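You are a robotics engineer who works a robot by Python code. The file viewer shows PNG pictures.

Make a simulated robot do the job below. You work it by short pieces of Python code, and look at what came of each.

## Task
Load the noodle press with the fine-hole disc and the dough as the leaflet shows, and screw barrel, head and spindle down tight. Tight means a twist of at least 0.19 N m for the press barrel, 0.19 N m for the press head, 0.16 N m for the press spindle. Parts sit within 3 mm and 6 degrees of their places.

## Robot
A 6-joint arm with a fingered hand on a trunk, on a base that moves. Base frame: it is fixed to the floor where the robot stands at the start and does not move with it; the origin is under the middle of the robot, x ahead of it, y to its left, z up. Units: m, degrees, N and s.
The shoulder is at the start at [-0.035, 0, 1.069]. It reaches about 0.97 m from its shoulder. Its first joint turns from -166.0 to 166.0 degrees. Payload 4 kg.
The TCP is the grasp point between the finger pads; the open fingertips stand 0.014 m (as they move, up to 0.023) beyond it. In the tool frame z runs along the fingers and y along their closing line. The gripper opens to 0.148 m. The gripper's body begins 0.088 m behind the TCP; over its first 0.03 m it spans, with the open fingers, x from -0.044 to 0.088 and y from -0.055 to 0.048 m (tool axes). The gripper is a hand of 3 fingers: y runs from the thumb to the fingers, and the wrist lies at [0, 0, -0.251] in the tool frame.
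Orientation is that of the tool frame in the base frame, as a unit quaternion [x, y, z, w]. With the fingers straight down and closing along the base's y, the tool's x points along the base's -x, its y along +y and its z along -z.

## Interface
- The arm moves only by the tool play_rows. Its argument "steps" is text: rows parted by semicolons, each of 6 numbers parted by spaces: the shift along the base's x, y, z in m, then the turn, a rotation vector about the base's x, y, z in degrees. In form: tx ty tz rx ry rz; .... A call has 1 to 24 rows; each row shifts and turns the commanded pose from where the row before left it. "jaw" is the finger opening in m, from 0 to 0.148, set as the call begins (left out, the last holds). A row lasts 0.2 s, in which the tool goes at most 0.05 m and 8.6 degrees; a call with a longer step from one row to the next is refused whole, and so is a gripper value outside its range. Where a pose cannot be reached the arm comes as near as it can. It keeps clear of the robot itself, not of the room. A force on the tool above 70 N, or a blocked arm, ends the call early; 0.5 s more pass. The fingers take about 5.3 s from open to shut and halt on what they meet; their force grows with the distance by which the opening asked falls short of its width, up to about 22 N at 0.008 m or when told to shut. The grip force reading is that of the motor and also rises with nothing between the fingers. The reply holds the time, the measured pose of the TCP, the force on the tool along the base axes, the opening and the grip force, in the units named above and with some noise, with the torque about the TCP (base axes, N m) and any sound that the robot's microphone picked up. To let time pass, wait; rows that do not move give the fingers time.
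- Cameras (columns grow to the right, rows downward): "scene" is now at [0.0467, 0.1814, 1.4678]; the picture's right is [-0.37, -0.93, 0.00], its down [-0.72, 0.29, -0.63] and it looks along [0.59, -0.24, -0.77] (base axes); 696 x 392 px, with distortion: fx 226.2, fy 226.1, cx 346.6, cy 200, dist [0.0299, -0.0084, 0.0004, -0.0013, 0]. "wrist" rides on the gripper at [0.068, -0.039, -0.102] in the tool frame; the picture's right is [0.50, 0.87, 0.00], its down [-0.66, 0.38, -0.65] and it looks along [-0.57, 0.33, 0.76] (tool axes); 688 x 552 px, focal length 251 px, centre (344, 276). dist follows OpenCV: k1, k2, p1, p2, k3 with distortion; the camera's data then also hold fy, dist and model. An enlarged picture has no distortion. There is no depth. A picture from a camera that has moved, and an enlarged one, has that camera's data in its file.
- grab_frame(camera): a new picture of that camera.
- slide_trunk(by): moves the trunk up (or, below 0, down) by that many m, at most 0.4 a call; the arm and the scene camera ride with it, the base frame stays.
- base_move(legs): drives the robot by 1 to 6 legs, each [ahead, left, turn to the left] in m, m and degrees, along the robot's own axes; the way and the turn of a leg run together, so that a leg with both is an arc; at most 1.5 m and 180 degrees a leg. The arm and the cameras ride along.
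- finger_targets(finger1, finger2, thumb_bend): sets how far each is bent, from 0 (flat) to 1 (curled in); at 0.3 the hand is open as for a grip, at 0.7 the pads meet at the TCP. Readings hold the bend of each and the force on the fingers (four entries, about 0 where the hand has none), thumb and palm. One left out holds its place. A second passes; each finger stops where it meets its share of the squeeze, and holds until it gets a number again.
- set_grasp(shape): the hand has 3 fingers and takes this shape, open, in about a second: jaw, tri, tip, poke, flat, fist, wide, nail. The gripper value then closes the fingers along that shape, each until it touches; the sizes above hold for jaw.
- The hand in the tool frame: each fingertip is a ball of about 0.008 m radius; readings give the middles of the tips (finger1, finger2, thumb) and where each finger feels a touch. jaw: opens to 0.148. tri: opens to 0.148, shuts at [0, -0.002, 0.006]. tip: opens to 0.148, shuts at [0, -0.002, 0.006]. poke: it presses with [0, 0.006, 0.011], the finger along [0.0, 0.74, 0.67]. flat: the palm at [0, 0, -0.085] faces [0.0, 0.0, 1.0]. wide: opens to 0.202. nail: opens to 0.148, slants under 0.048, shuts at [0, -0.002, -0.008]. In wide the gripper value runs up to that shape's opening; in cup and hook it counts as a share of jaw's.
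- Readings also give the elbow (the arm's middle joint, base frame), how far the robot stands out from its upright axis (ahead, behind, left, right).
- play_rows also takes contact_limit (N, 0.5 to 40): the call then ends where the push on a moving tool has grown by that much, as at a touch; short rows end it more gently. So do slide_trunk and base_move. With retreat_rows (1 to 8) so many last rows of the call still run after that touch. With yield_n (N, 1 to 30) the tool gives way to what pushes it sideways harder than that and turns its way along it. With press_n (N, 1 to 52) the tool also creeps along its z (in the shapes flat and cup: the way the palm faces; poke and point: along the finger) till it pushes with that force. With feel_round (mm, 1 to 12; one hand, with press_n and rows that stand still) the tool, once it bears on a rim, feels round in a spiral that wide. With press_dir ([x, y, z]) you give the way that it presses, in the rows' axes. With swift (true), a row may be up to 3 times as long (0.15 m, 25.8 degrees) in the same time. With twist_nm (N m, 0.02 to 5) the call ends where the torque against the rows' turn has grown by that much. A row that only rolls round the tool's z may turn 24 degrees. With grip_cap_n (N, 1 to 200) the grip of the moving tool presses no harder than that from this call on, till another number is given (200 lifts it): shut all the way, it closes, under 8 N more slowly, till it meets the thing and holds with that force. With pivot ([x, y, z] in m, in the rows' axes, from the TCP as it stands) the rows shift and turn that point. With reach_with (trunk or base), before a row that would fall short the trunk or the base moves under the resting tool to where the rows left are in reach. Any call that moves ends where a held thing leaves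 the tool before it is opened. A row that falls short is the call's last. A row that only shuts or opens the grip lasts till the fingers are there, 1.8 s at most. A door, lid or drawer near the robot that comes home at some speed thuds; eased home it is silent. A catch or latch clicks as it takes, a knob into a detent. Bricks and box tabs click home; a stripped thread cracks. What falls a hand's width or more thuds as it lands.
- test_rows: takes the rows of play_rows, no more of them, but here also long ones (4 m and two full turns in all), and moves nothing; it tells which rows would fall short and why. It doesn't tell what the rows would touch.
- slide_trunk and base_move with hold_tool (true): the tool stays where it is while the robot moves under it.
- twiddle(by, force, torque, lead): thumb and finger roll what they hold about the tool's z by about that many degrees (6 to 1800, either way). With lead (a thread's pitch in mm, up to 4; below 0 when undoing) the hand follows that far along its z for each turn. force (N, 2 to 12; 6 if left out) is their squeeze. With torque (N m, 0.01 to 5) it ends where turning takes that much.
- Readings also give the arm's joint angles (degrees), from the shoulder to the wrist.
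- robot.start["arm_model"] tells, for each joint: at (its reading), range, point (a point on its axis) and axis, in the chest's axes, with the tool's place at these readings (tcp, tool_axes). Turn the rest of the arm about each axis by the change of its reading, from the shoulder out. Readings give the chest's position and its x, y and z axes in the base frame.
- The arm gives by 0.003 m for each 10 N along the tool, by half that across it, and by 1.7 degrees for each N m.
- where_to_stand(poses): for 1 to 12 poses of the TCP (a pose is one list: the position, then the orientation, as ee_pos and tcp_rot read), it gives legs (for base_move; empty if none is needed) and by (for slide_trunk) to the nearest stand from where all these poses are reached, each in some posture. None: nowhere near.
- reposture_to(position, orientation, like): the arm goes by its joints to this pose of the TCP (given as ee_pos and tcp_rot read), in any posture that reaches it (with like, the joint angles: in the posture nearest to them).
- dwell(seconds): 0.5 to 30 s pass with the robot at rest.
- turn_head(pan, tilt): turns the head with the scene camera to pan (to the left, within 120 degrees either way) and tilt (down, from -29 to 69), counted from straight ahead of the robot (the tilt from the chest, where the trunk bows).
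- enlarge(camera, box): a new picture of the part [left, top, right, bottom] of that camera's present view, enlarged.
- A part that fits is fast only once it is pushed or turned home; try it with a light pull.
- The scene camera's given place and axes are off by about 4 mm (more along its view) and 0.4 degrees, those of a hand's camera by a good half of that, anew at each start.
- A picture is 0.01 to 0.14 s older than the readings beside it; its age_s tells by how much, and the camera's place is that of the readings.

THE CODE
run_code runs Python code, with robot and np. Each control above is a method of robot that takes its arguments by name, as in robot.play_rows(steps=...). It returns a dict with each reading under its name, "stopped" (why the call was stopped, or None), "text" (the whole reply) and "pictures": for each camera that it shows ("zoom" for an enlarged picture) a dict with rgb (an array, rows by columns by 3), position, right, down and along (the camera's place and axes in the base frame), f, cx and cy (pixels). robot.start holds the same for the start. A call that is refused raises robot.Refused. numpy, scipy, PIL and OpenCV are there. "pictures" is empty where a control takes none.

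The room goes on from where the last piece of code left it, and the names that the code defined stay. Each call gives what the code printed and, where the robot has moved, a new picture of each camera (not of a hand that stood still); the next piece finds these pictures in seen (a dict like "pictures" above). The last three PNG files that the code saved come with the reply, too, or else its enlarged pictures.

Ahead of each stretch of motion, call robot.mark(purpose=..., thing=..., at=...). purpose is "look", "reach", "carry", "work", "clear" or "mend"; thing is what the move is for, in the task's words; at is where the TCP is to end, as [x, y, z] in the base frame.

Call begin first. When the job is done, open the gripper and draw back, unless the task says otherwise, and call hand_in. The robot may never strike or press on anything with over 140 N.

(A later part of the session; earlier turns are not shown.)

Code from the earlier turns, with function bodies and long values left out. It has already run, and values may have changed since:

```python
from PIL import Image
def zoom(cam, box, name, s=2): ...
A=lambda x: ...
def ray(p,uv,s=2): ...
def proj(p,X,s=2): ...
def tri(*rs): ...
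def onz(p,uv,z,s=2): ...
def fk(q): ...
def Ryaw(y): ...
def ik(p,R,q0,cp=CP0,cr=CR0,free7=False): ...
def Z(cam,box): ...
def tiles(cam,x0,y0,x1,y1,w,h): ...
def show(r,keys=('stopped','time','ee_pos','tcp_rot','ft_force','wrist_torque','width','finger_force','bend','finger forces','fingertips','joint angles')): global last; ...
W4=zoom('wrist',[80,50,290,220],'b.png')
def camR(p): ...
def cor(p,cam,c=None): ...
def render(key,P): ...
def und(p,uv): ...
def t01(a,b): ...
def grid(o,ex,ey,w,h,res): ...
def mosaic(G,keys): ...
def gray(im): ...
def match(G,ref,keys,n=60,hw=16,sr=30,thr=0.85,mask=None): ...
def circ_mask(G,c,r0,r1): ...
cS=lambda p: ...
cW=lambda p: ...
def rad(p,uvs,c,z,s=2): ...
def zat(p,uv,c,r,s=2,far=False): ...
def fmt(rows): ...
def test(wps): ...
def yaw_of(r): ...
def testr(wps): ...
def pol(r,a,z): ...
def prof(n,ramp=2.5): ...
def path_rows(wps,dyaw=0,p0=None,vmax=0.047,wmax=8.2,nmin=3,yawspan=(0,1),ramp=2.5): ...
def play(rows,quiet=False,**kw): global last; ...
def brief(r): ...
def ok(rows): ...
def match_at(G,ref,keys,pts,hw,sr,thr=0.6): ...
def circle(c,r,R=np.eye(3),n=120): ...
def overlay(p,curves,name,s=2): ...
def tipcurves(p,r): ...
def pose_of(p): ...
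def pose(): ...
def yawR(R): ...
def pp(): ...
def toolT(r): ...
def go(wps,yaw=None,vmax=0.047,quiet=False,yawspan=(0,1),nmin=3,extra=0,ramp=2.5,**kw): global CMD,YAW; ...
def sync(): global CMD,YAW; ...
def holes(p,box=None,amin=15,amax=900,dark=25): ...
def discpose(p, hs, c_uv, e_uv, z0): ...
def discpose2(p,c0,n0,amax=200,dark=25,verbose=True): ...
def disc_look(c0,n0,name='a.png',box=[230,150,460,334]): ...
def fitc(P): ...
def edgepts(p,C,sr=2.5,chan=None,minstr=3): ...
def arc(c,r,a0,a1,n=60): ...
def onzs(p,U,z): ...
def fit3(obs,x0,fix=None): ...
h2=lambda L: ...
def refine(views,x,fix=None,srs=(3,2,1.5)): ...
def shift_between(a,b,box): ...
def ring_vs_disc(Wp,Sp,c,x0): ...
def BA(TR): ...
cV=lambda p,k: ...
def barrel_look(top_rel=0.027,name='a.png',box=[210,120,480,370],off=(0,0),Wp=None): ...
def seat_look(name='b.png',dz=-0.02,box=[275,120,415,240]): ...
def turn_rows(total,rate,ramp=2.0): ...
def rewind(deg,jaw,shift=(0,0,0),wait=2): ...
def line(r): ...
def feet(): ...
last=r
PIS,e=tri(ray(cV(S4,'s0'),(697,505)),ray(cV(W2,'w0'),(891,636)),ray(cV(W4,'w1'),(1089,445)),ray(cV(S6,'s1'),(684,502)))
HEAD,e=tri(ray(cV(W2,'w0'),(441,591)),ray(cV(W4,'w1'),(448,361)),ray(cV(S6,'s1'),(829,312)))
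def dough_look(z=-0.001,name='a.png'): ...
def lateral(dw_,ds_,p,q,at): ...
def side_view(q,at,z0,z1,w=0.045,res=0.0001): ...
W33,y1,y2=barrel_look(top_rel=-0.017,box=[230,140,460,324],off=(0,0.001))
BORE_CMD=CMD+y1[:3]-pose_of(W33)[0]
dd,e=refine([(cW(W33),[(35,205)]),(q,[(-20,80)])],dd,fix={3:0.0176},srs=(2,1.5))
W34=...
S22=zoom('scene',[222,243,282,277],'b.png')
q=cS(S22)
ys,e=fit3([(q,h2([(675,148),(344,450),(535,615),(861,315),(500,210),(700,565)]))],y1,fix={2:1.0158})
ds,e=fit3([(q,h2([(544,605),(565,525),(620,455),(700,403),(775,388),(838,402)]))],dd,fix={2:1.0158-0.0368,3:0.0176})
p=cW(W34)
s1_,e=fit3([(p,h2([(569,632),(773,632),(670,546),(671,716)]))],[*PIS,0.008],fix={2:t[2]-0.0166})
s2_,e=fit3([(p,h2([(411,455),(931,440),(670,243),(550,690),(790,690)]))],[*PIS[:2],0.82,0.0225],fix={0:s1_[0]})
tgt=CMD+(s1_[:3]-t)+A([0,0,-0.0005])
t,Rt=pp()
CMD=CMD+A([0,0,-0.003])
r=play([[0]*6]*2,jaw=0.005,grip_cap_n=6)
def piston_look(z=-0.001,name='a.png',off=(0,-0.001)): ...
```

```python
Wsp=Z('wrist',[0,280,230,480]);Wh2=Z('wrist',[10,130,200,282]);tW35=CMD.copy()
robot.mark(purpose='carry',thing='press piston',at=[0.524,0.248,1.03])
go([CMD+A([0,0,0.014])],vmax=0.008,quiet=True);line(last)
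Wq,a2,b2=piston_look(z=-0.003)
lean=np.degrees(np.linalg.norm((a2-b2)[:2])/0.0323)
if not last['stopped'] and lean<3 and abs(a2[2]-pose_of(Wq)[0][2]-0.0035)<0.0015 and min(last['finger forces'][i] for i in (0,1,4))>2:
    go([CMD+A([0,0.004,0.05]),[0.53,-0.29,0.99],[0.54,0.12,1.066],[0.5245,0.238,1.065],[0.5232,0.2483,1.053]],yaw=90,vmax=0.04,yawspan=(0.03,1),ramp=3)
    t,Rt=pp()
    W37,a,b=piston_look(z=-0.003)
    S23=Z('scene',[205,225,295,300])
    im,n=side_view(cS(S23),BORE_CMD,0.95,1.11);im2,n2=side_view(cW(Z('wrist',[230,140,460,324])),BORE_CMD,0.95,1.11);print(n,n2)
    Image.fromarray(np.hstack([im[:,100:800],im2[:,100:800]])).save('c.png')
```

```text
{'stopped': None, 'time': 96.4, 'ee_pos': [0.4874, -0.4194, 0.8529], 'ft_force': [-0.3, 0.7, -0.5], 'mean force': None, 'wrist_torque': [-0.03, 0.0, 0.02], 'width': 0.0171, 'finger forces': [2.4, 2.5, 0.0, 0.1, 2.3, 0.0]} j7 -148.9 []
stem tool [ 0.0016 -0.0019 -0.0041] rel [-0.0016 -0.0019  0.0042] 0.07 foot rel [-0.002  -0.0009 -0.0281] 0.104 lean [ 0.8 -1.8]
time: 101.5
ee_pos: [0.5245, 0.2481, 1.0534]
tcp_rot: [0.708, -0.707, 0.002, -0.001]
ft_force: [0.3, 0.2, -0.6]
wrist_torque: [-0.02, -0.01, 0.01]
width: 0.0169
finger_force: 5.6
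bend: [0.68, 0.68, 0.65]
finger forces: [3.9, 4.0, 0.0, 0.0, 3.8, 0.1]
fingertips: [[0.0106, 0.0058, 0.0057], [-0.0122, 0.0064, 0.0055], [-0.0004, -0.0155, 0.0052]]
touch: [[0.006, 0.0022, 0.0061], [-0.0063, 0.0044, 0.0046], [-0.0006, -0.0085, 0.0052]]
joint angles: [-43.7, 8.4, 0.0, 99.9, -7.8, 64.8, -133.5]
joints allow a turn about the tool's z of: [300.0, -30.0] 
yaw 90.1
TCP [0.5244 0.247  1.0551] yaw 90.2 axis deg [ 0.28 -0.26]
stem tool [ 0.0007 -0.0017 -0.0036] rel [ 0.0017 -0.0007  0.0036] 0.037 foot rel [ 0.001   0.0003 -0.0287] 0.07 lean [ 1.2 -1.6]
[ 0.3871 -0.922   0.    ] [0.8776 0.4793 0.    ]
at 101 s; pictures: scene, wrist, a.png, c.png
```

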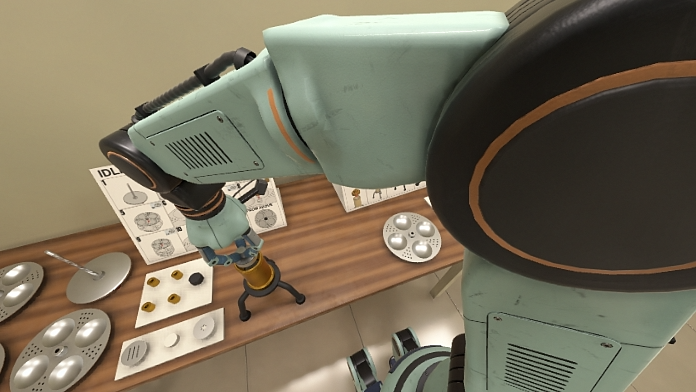

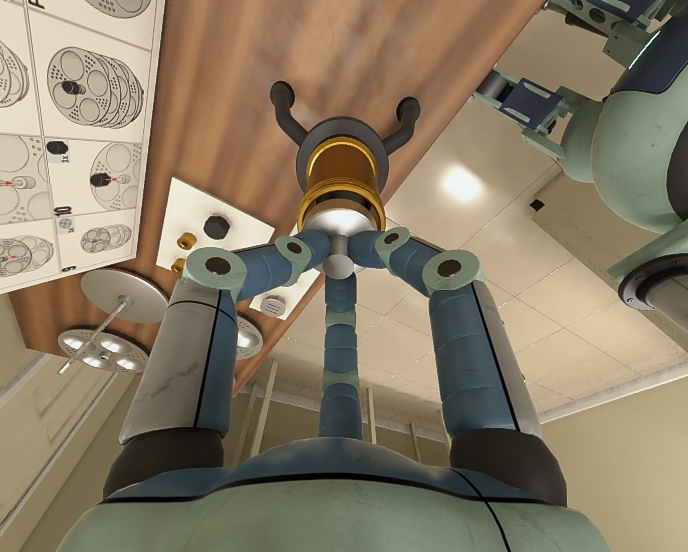

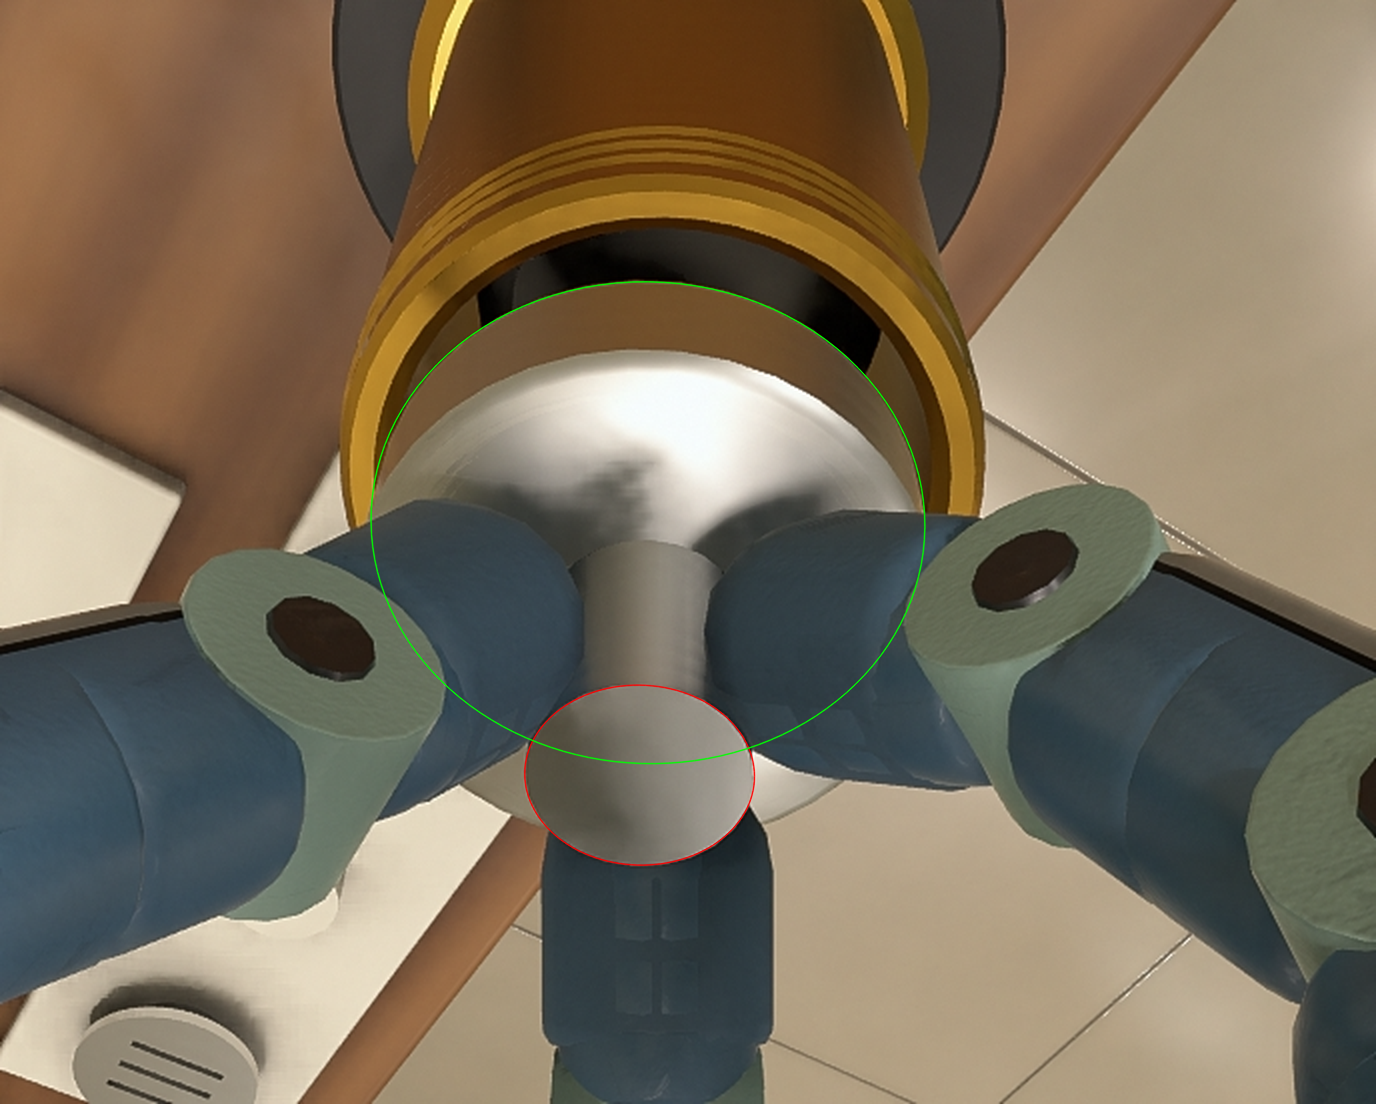

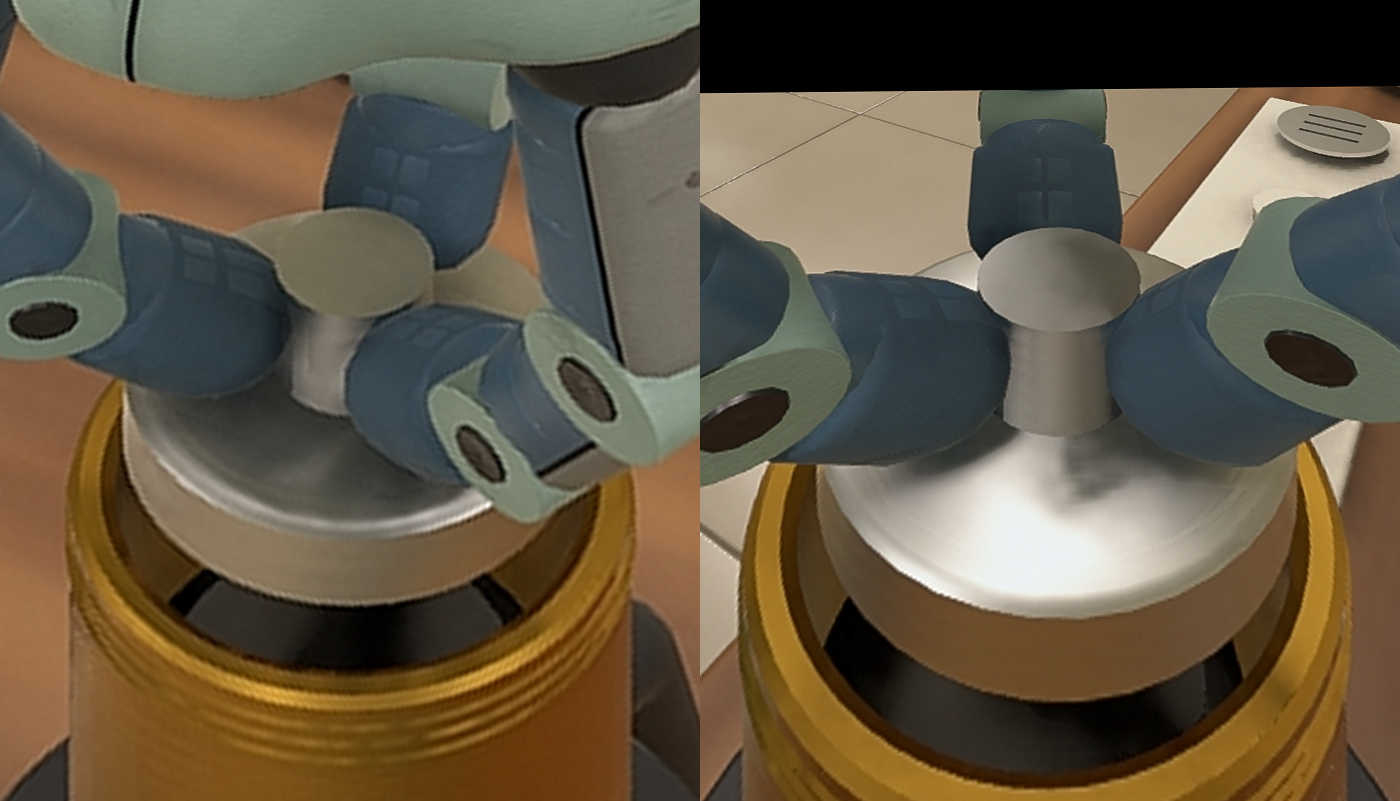

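```python
d=A([-0.0011,-0.0004,0])
r=go([CMD+d+A([0,0,-0.003]),CMD+d+A([0,0,-0.0235])],vmax=0.0035,contact_limit=3,ramp=1.5)
t,Rt=pp()
W38=zoom('wrist',[230,140,460,324],'a.png')
S24=Z('scene',[205,225,295,300])
im,n=side_view(cS(S24),BORE_CMD,0.95,1.11);im2,n2=side_view(cW(W38),BORE_CMD,0.95,1.11)
Image.fromarray(np.hstack([im[:,100:800],im2[:,100:800]])).save('c.png')
```

```text
time: 103.6
ee_pos: [0.5222, 0.2465, 1.0308]
tcp_rot: [0.708, -0.707, 0.002, -0.001]
ft_force: [0.3, -0.7, -1.4]
wrist_torque: [0.04, -0.01, 0.0]
width: 0.0174
finger_force: 6.5
bend: [0.68, 0.68, 0.65]
finger forces: [4.3, 3.9, 0.0, 0.1, 3.8, 0.1]
fingertips: [[0.0119, 0.0063, 0.0047], [-0.0111, 0.0071, 0.0038], [-0.0004, -0.0155, 0.0052]]
touch: [[0.007, 0.0024, 0.0051], [-0.0061, 0.0043, 0.0039], [-0.0003, -0.0082, 0.0046]]
joint angles: [-43.4, 9.3, 0.0, 102.5, -7.9, 61.1, -133.2]
joints allow a turn about the tool's z of: [300.0, -40.0] 
yaw 90.1
TCP [0.5225 0.2459 1.0306] yaw 90.0 axis deg [ 0.27 -0.07]
a.png (552, 688, 3) {'f': 751.4, 'cx': 341.0, 'cy': 407.6}
at 104 s; pictures: scene, wrist, a.png, c.png
```

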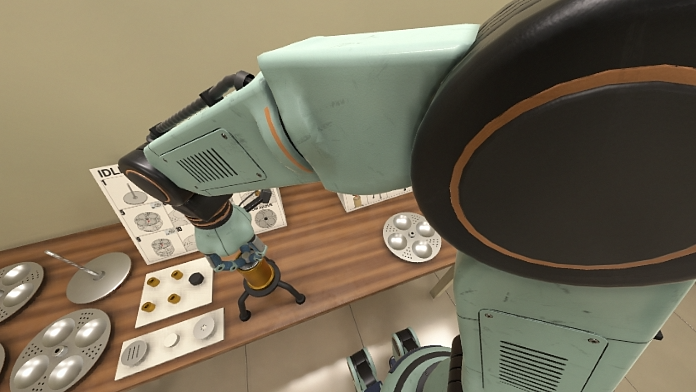

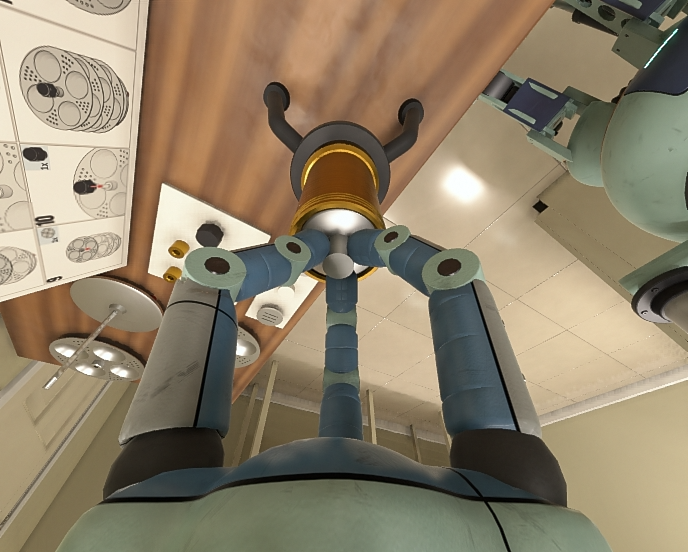

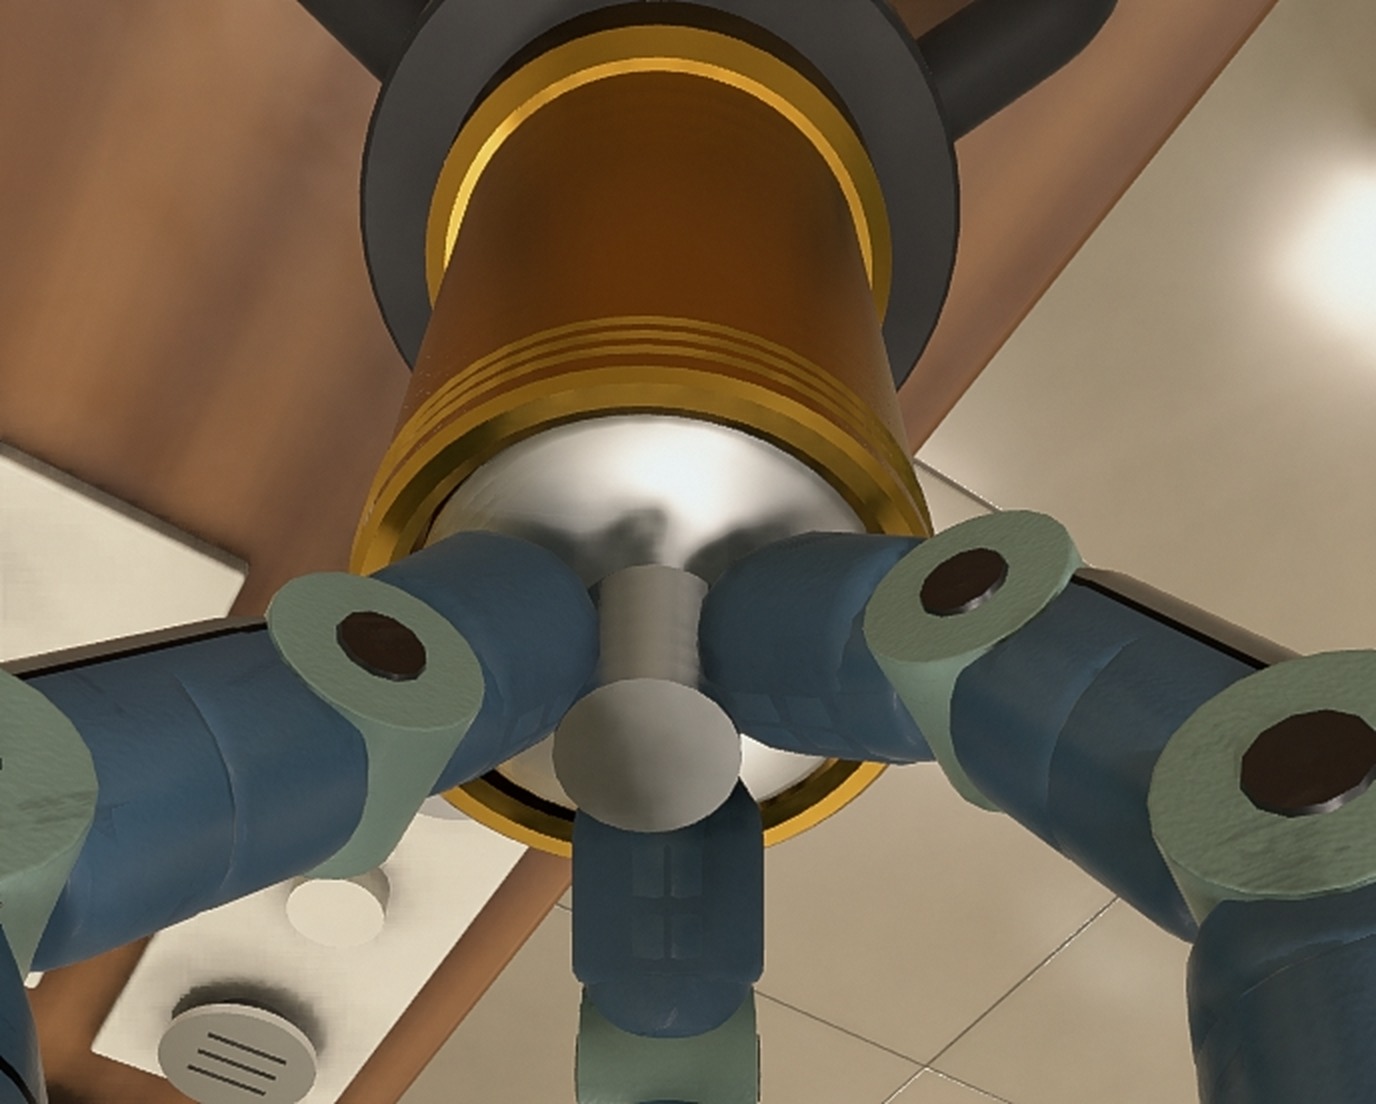

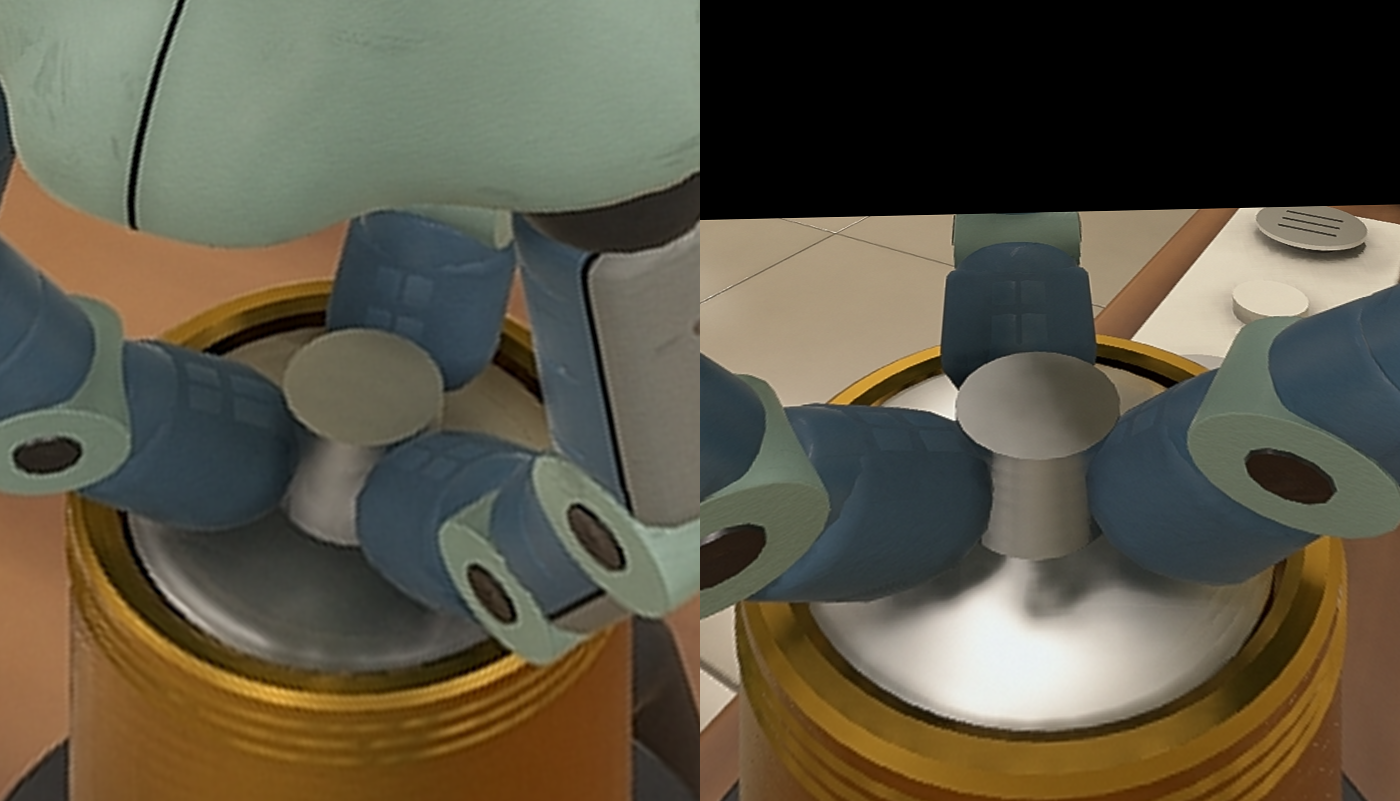

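```python
robot.mark(purpose='clear',thing='press piston',at=(CMD+A([0,0,0.005])).tolist())
r=play([[0,0,0.0005,0,0,0],[0,0,0.0015,0,0,0],[0,0,0.0015,0,0,0],[0,0,0.0015,0,0,0]],jaw=0.03);CMD=CMD+A([0,0,0.005])
t,Rt=pp()
W39,y1,y2=barrel_look(top_rel=-0.018,box=[230,140,460,324],off=(0.001,0.001))
S25=zoom('scene',[222,243,282,277],'c.png')
```

```text
time: 105.3
ee_pos: [0.5203, 0.247, 1.0359]
tcp_rot: [0.708, -0.707, 0.002, -0.001]
ft_force: [-0.6, 0.2, -0.1]
wrist_torque: [0.0, 0.02, -0.02]
width: 0.0313
finger_force: 0.0
bend: [0.62, 0.62, 0.61]
finger forces: [0.0, 0.0, 0.0, 0.0, 0.0, 0.0]
fingertips: [[0.02, 0.0111, 0.0063], [-0.0192, 0.0104, 0.0059], [0.0002, -0.0233, 0.0054]]
joint angles: [-43.5, 9.1, 0.0, 102.0, -7.9, 61.9, -133.3]
joints allow a turn about the tool's z of: [300.0, -40.0] 
yaw 90.1
TCP [0.5219 0.2473 1.0359] yaw 90.1 axis deg [ 0.27 -0.24]
top rel [ 0.003  -0.0023 -0.0135] tool [ 0.0023 -0.0029  0.0135] 0.095 collar rel [ 0.0025 -0.0015 -0.1022] tool [ 0.0011 -0.002   0.1022] 0.092 lean deg [ 0.3  -0.52]
c.png (390, 696, 3) {'f': 2597.1, 'cx': 1423.3, 'cy': -488.9}
at 105 s; pictures: scene, wrist, a.png, c.png
```

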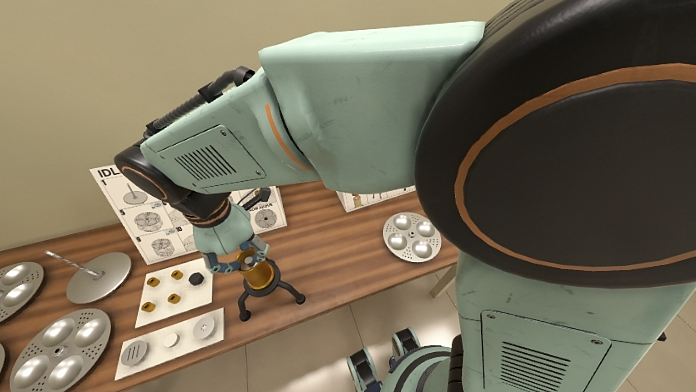

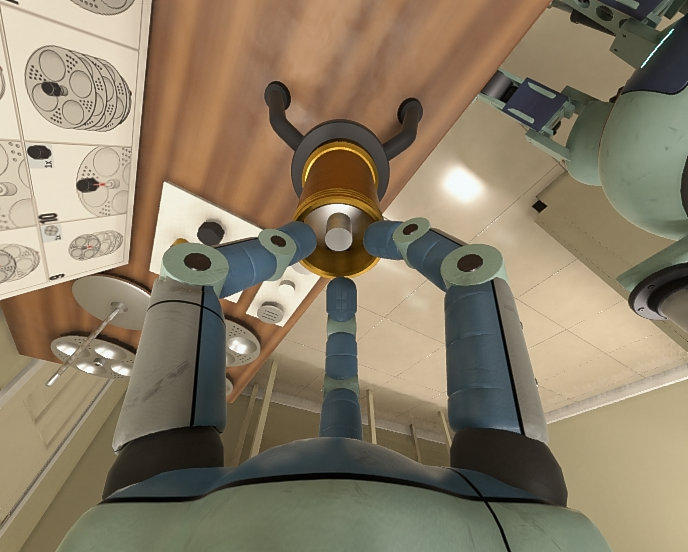

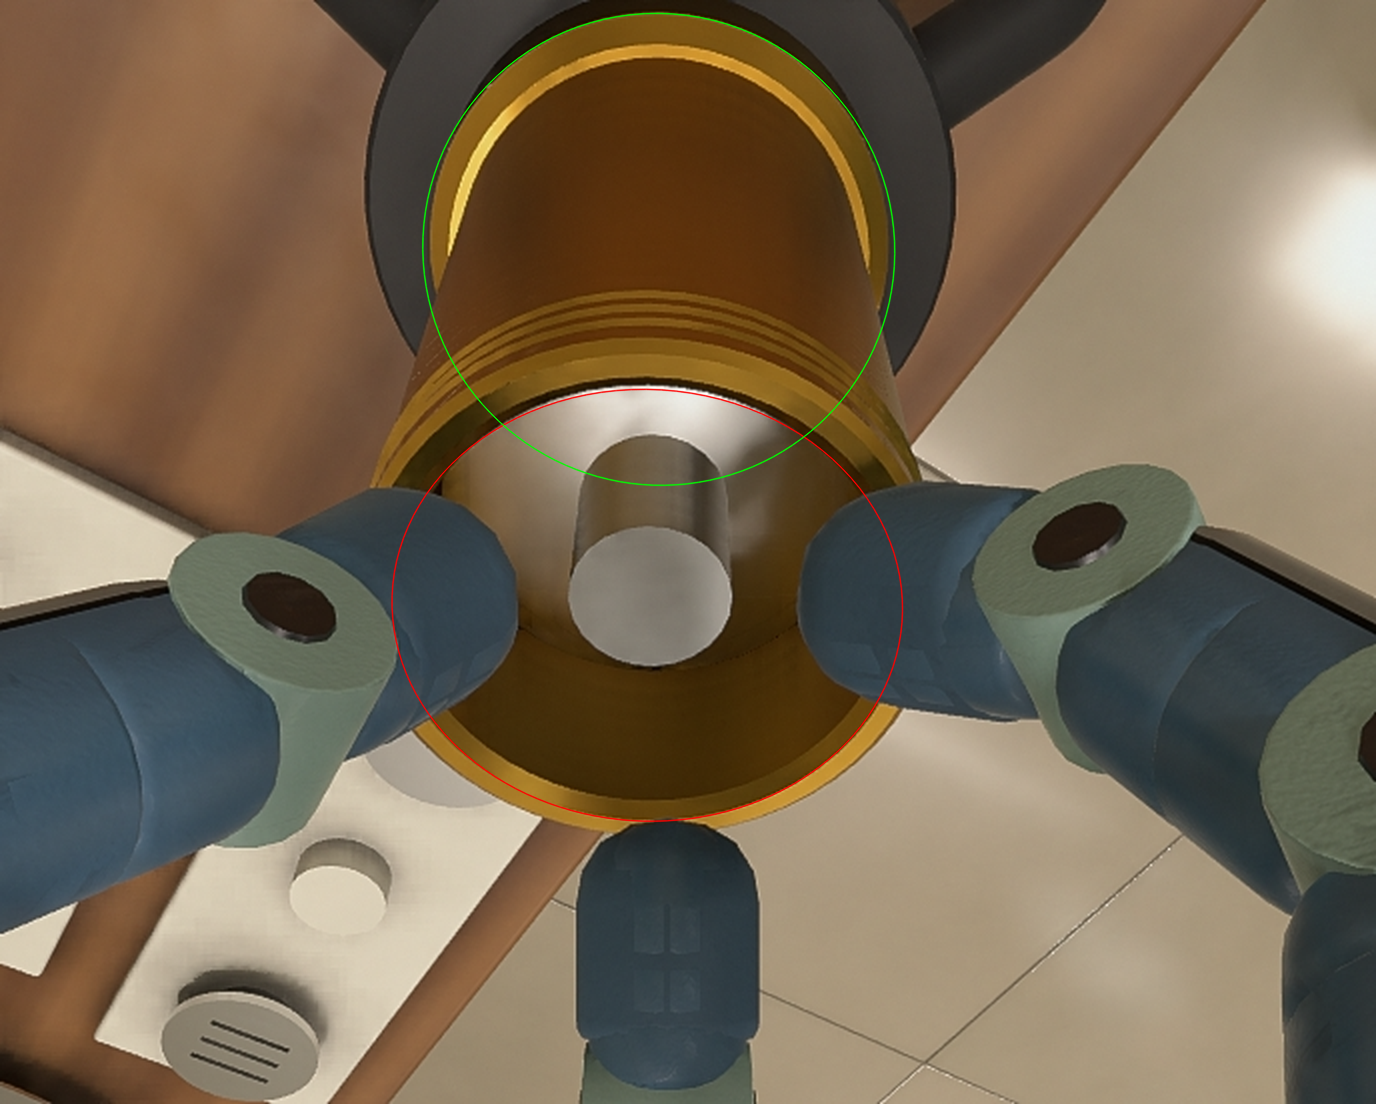

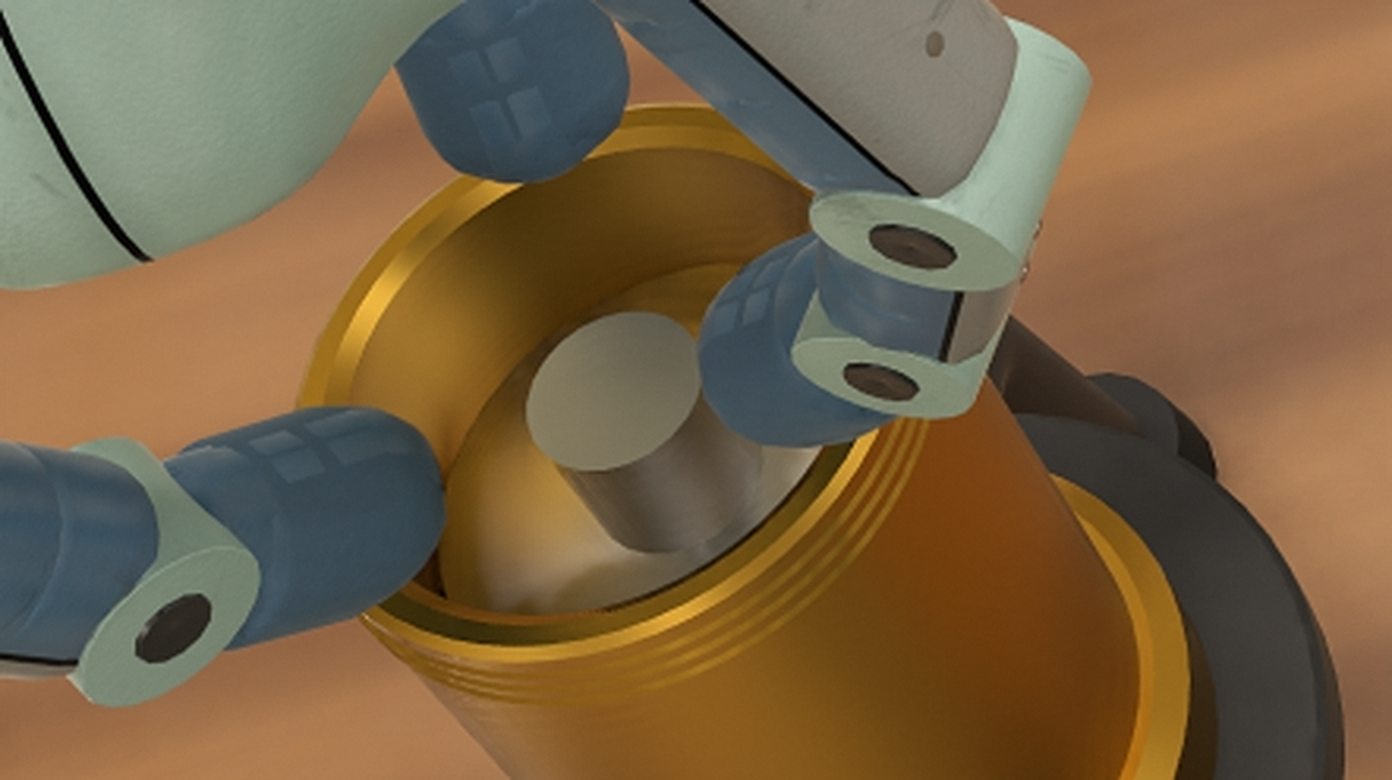

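```python
robot.mark(purpose='reach',thing='press head',at=[HEAD[0],HEAD[1],0.823])
go([CMD+A([0,-0.006,0.014]),[0.525,0.17,1.05],[0.525,-0.38,0.98],[HEAD[0]-0.003,HEAD[1]+0.006,0.905],[HEAD[0],HEAD[1],0.875],[HEAD[0],HEAD[1],0.845]],yaw=-45,vmax=0.047,jaw=0.078,grip_cap_n=200,yawspan=(0,0.88))
t,Rt=pp()
W40=zoom('wrist',[230,140,460,324],'a.png')
overlay(cW(W40),[circle(HEAD,0.0065),circle(HEAD-A([0,0,0.019]),0.033)],'a.png')
S26=zoom('scene',[222,243,282,277],'c.png')
```

```text
time: 110.2
ee_pos: [0.5357, -0.5343, 0.8462]
tcp_rot: [0.381, 0.924, 0.0, -0.003]
ft_force: [0.4, -0.6, 0.6]
wrist_torque: [-0.04, 0.0, -0.01]
width: 0.0778
finger_force: 0.1
bend: [0.49, 0.49, 0.49]
finger forces: [0.0, 0.0, 0.1, 0.0, 0.1, 0.1]
fingertips: [[0.0417, 0.0241, 0.0061], [-0.0397, 0.0225, 0.006], [0.0, -0.0469, 0.0059]]
joint angles: [53.2, 44.8, 0.0, 76.5, 9.6, 53.4, -103.8]
joints allow a turn about the tool's z of: [270.0, -70.0] 
yaw -44.8
TCP [ 0.5362 -0.5359  0.8476] yaw -44.8 axis deg [-0.36  0.13]
a.png (552, 688, 3) {'f': 751.4, 'cx': 341.0, 'cy': 407.6}
c.png (390, 696, 3) {'f': 2597.1, 'cx': 1423.3, 'cy': -488.9}
at 111 s; pictures: scene, wrist, a.png, c.png
```

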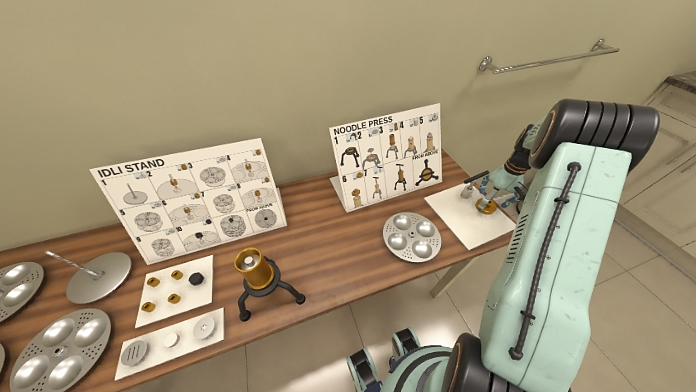

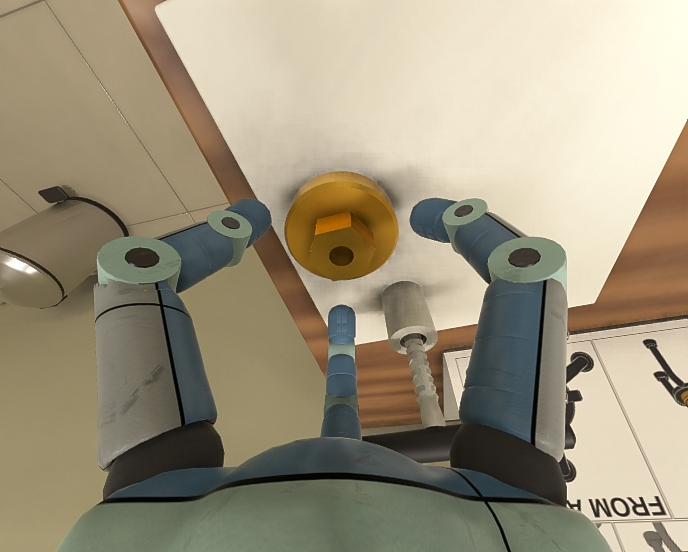

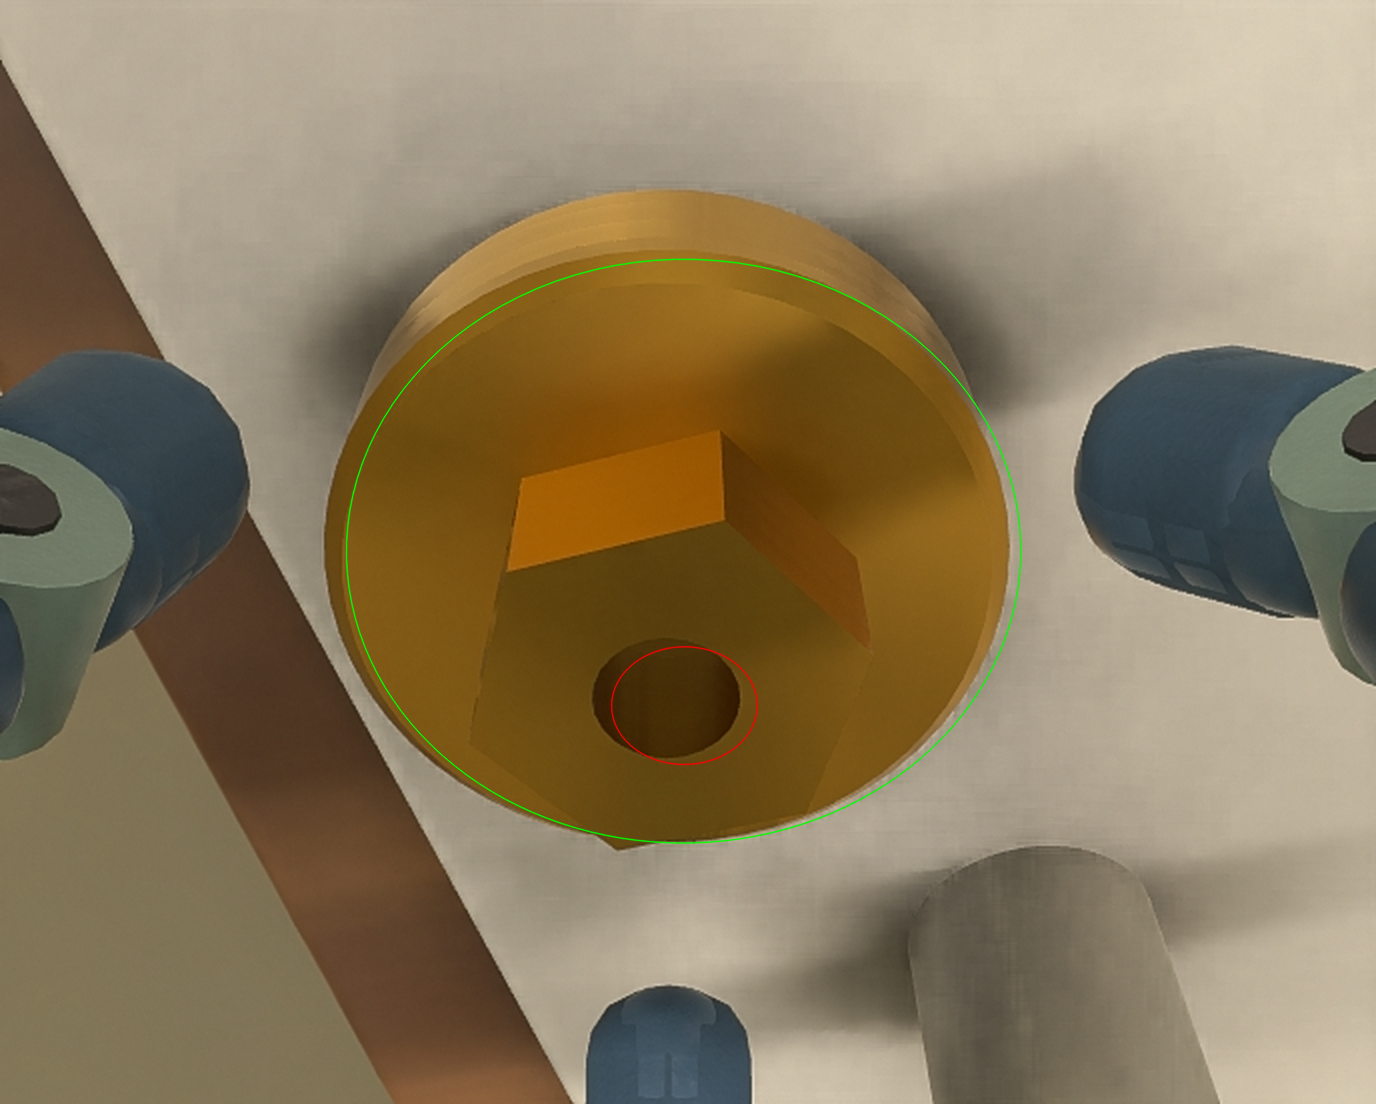

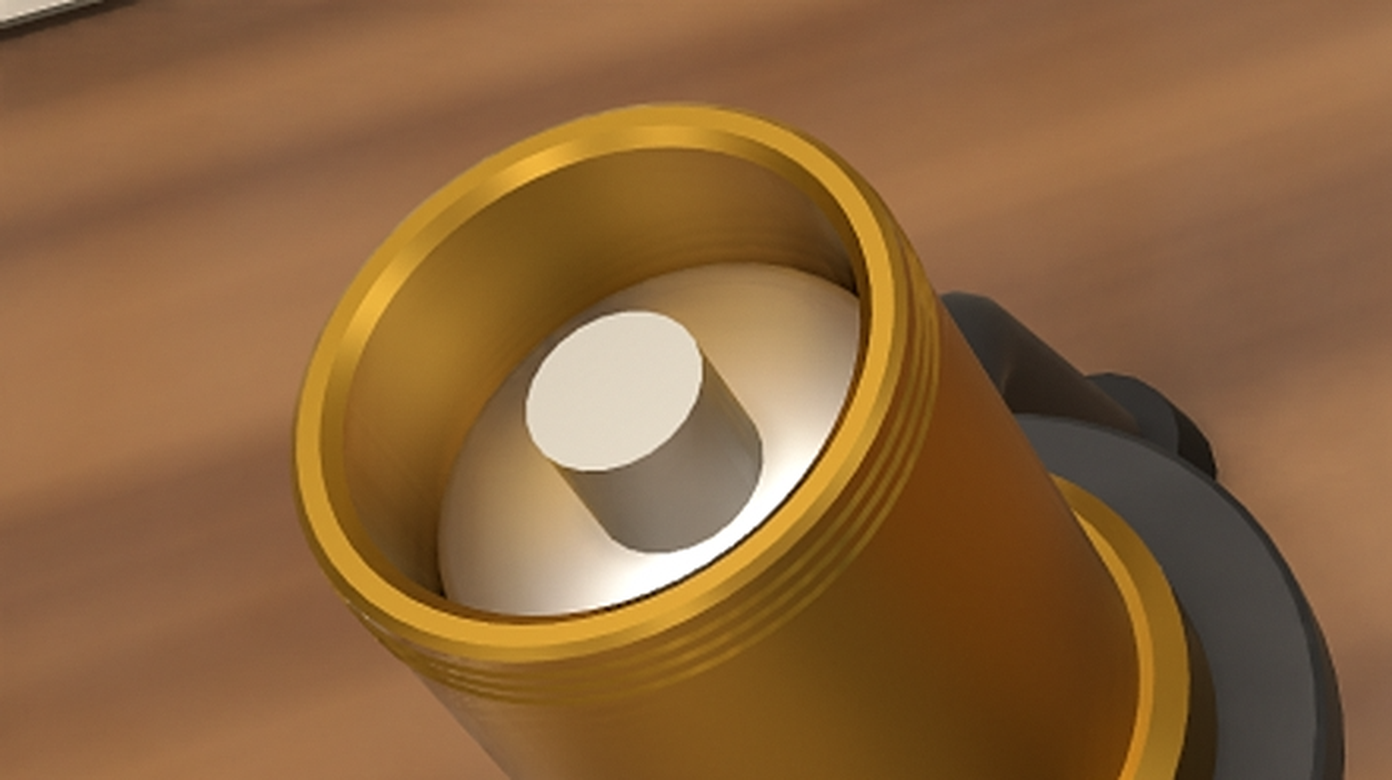

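```python
t,Rt=pose_of(W40);p=cW(W40)
hxw=A([onz(cV(W4,'w1'),uv,HEAD[2]) for uv in [(401,243),(509,305),(552,415),(497,468),(390,414),(341,308)]]);RH=np.linalg.norm(hxw-hxw.mean(0),axis=1).mean();print(RH)
hr,e=fit3([(cV(W4,'w1'),h2([(317,245),(672,420),(420,145),(570,529),(590,235)]))],[*HEAD[:2],0.82,0.033],fix={0:hxw.mean(0)[0]});print(hr,e)
h1,e=fit3([(p,h2([(507,572),(724,520),(873,651),(808,812),(617,850),(469,742)]))],[*HEAD,RH],fix={3:RH});print('hex',h1-np.r_[t,0],e)
h3,e=fit3([(p,h2([(324,545),(1009,545),(668,249),(440,322),(900,325),(450,777),(880,782)]))],[*HEAD[:2],0.82,0.033],fix={0:h1[0]});print('rim',h3-np.r_[t,0],e)
h4,e=fit3([(p,h2([(592,698),(740,698),(666,638),(666,758)]))],[*HEAD,0.0065],fix={2:h1[2]});print('hole',h4-np.r_[t,0],e)
print('cap top',zat(p,(721,431),h1,RH)-t[2],'bottom',zat(p,(668,189),h3,h3[3])-t[2])
Wsp2=zoom('wrist',[340,270,590,470],'a.png')
Image.fromarray(Wsp['rgb']).resize((1376,1104),Image.LANCZOS).save('b.png')
```

```text
0.01868811842979484
[ 0.5368 -0.5336  0.8232  0.033 ] 0.051
hex [-0.0001  0.0005 -0.007   0.0187] 0.022
rim [-0.0001  0.0004 -0.0252  0.0335] 0.028
hole [-0.0001  0.0004 -0.007   0.0066] 0.0
cap top -0.022889593658481866 bottom -0.04028959365848184
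a.png (552, 688, 3) {'f': 691.3, 'cx': 11.0, 'cy': 17.3}
at 111 s; pictures: a.png, b.png
```

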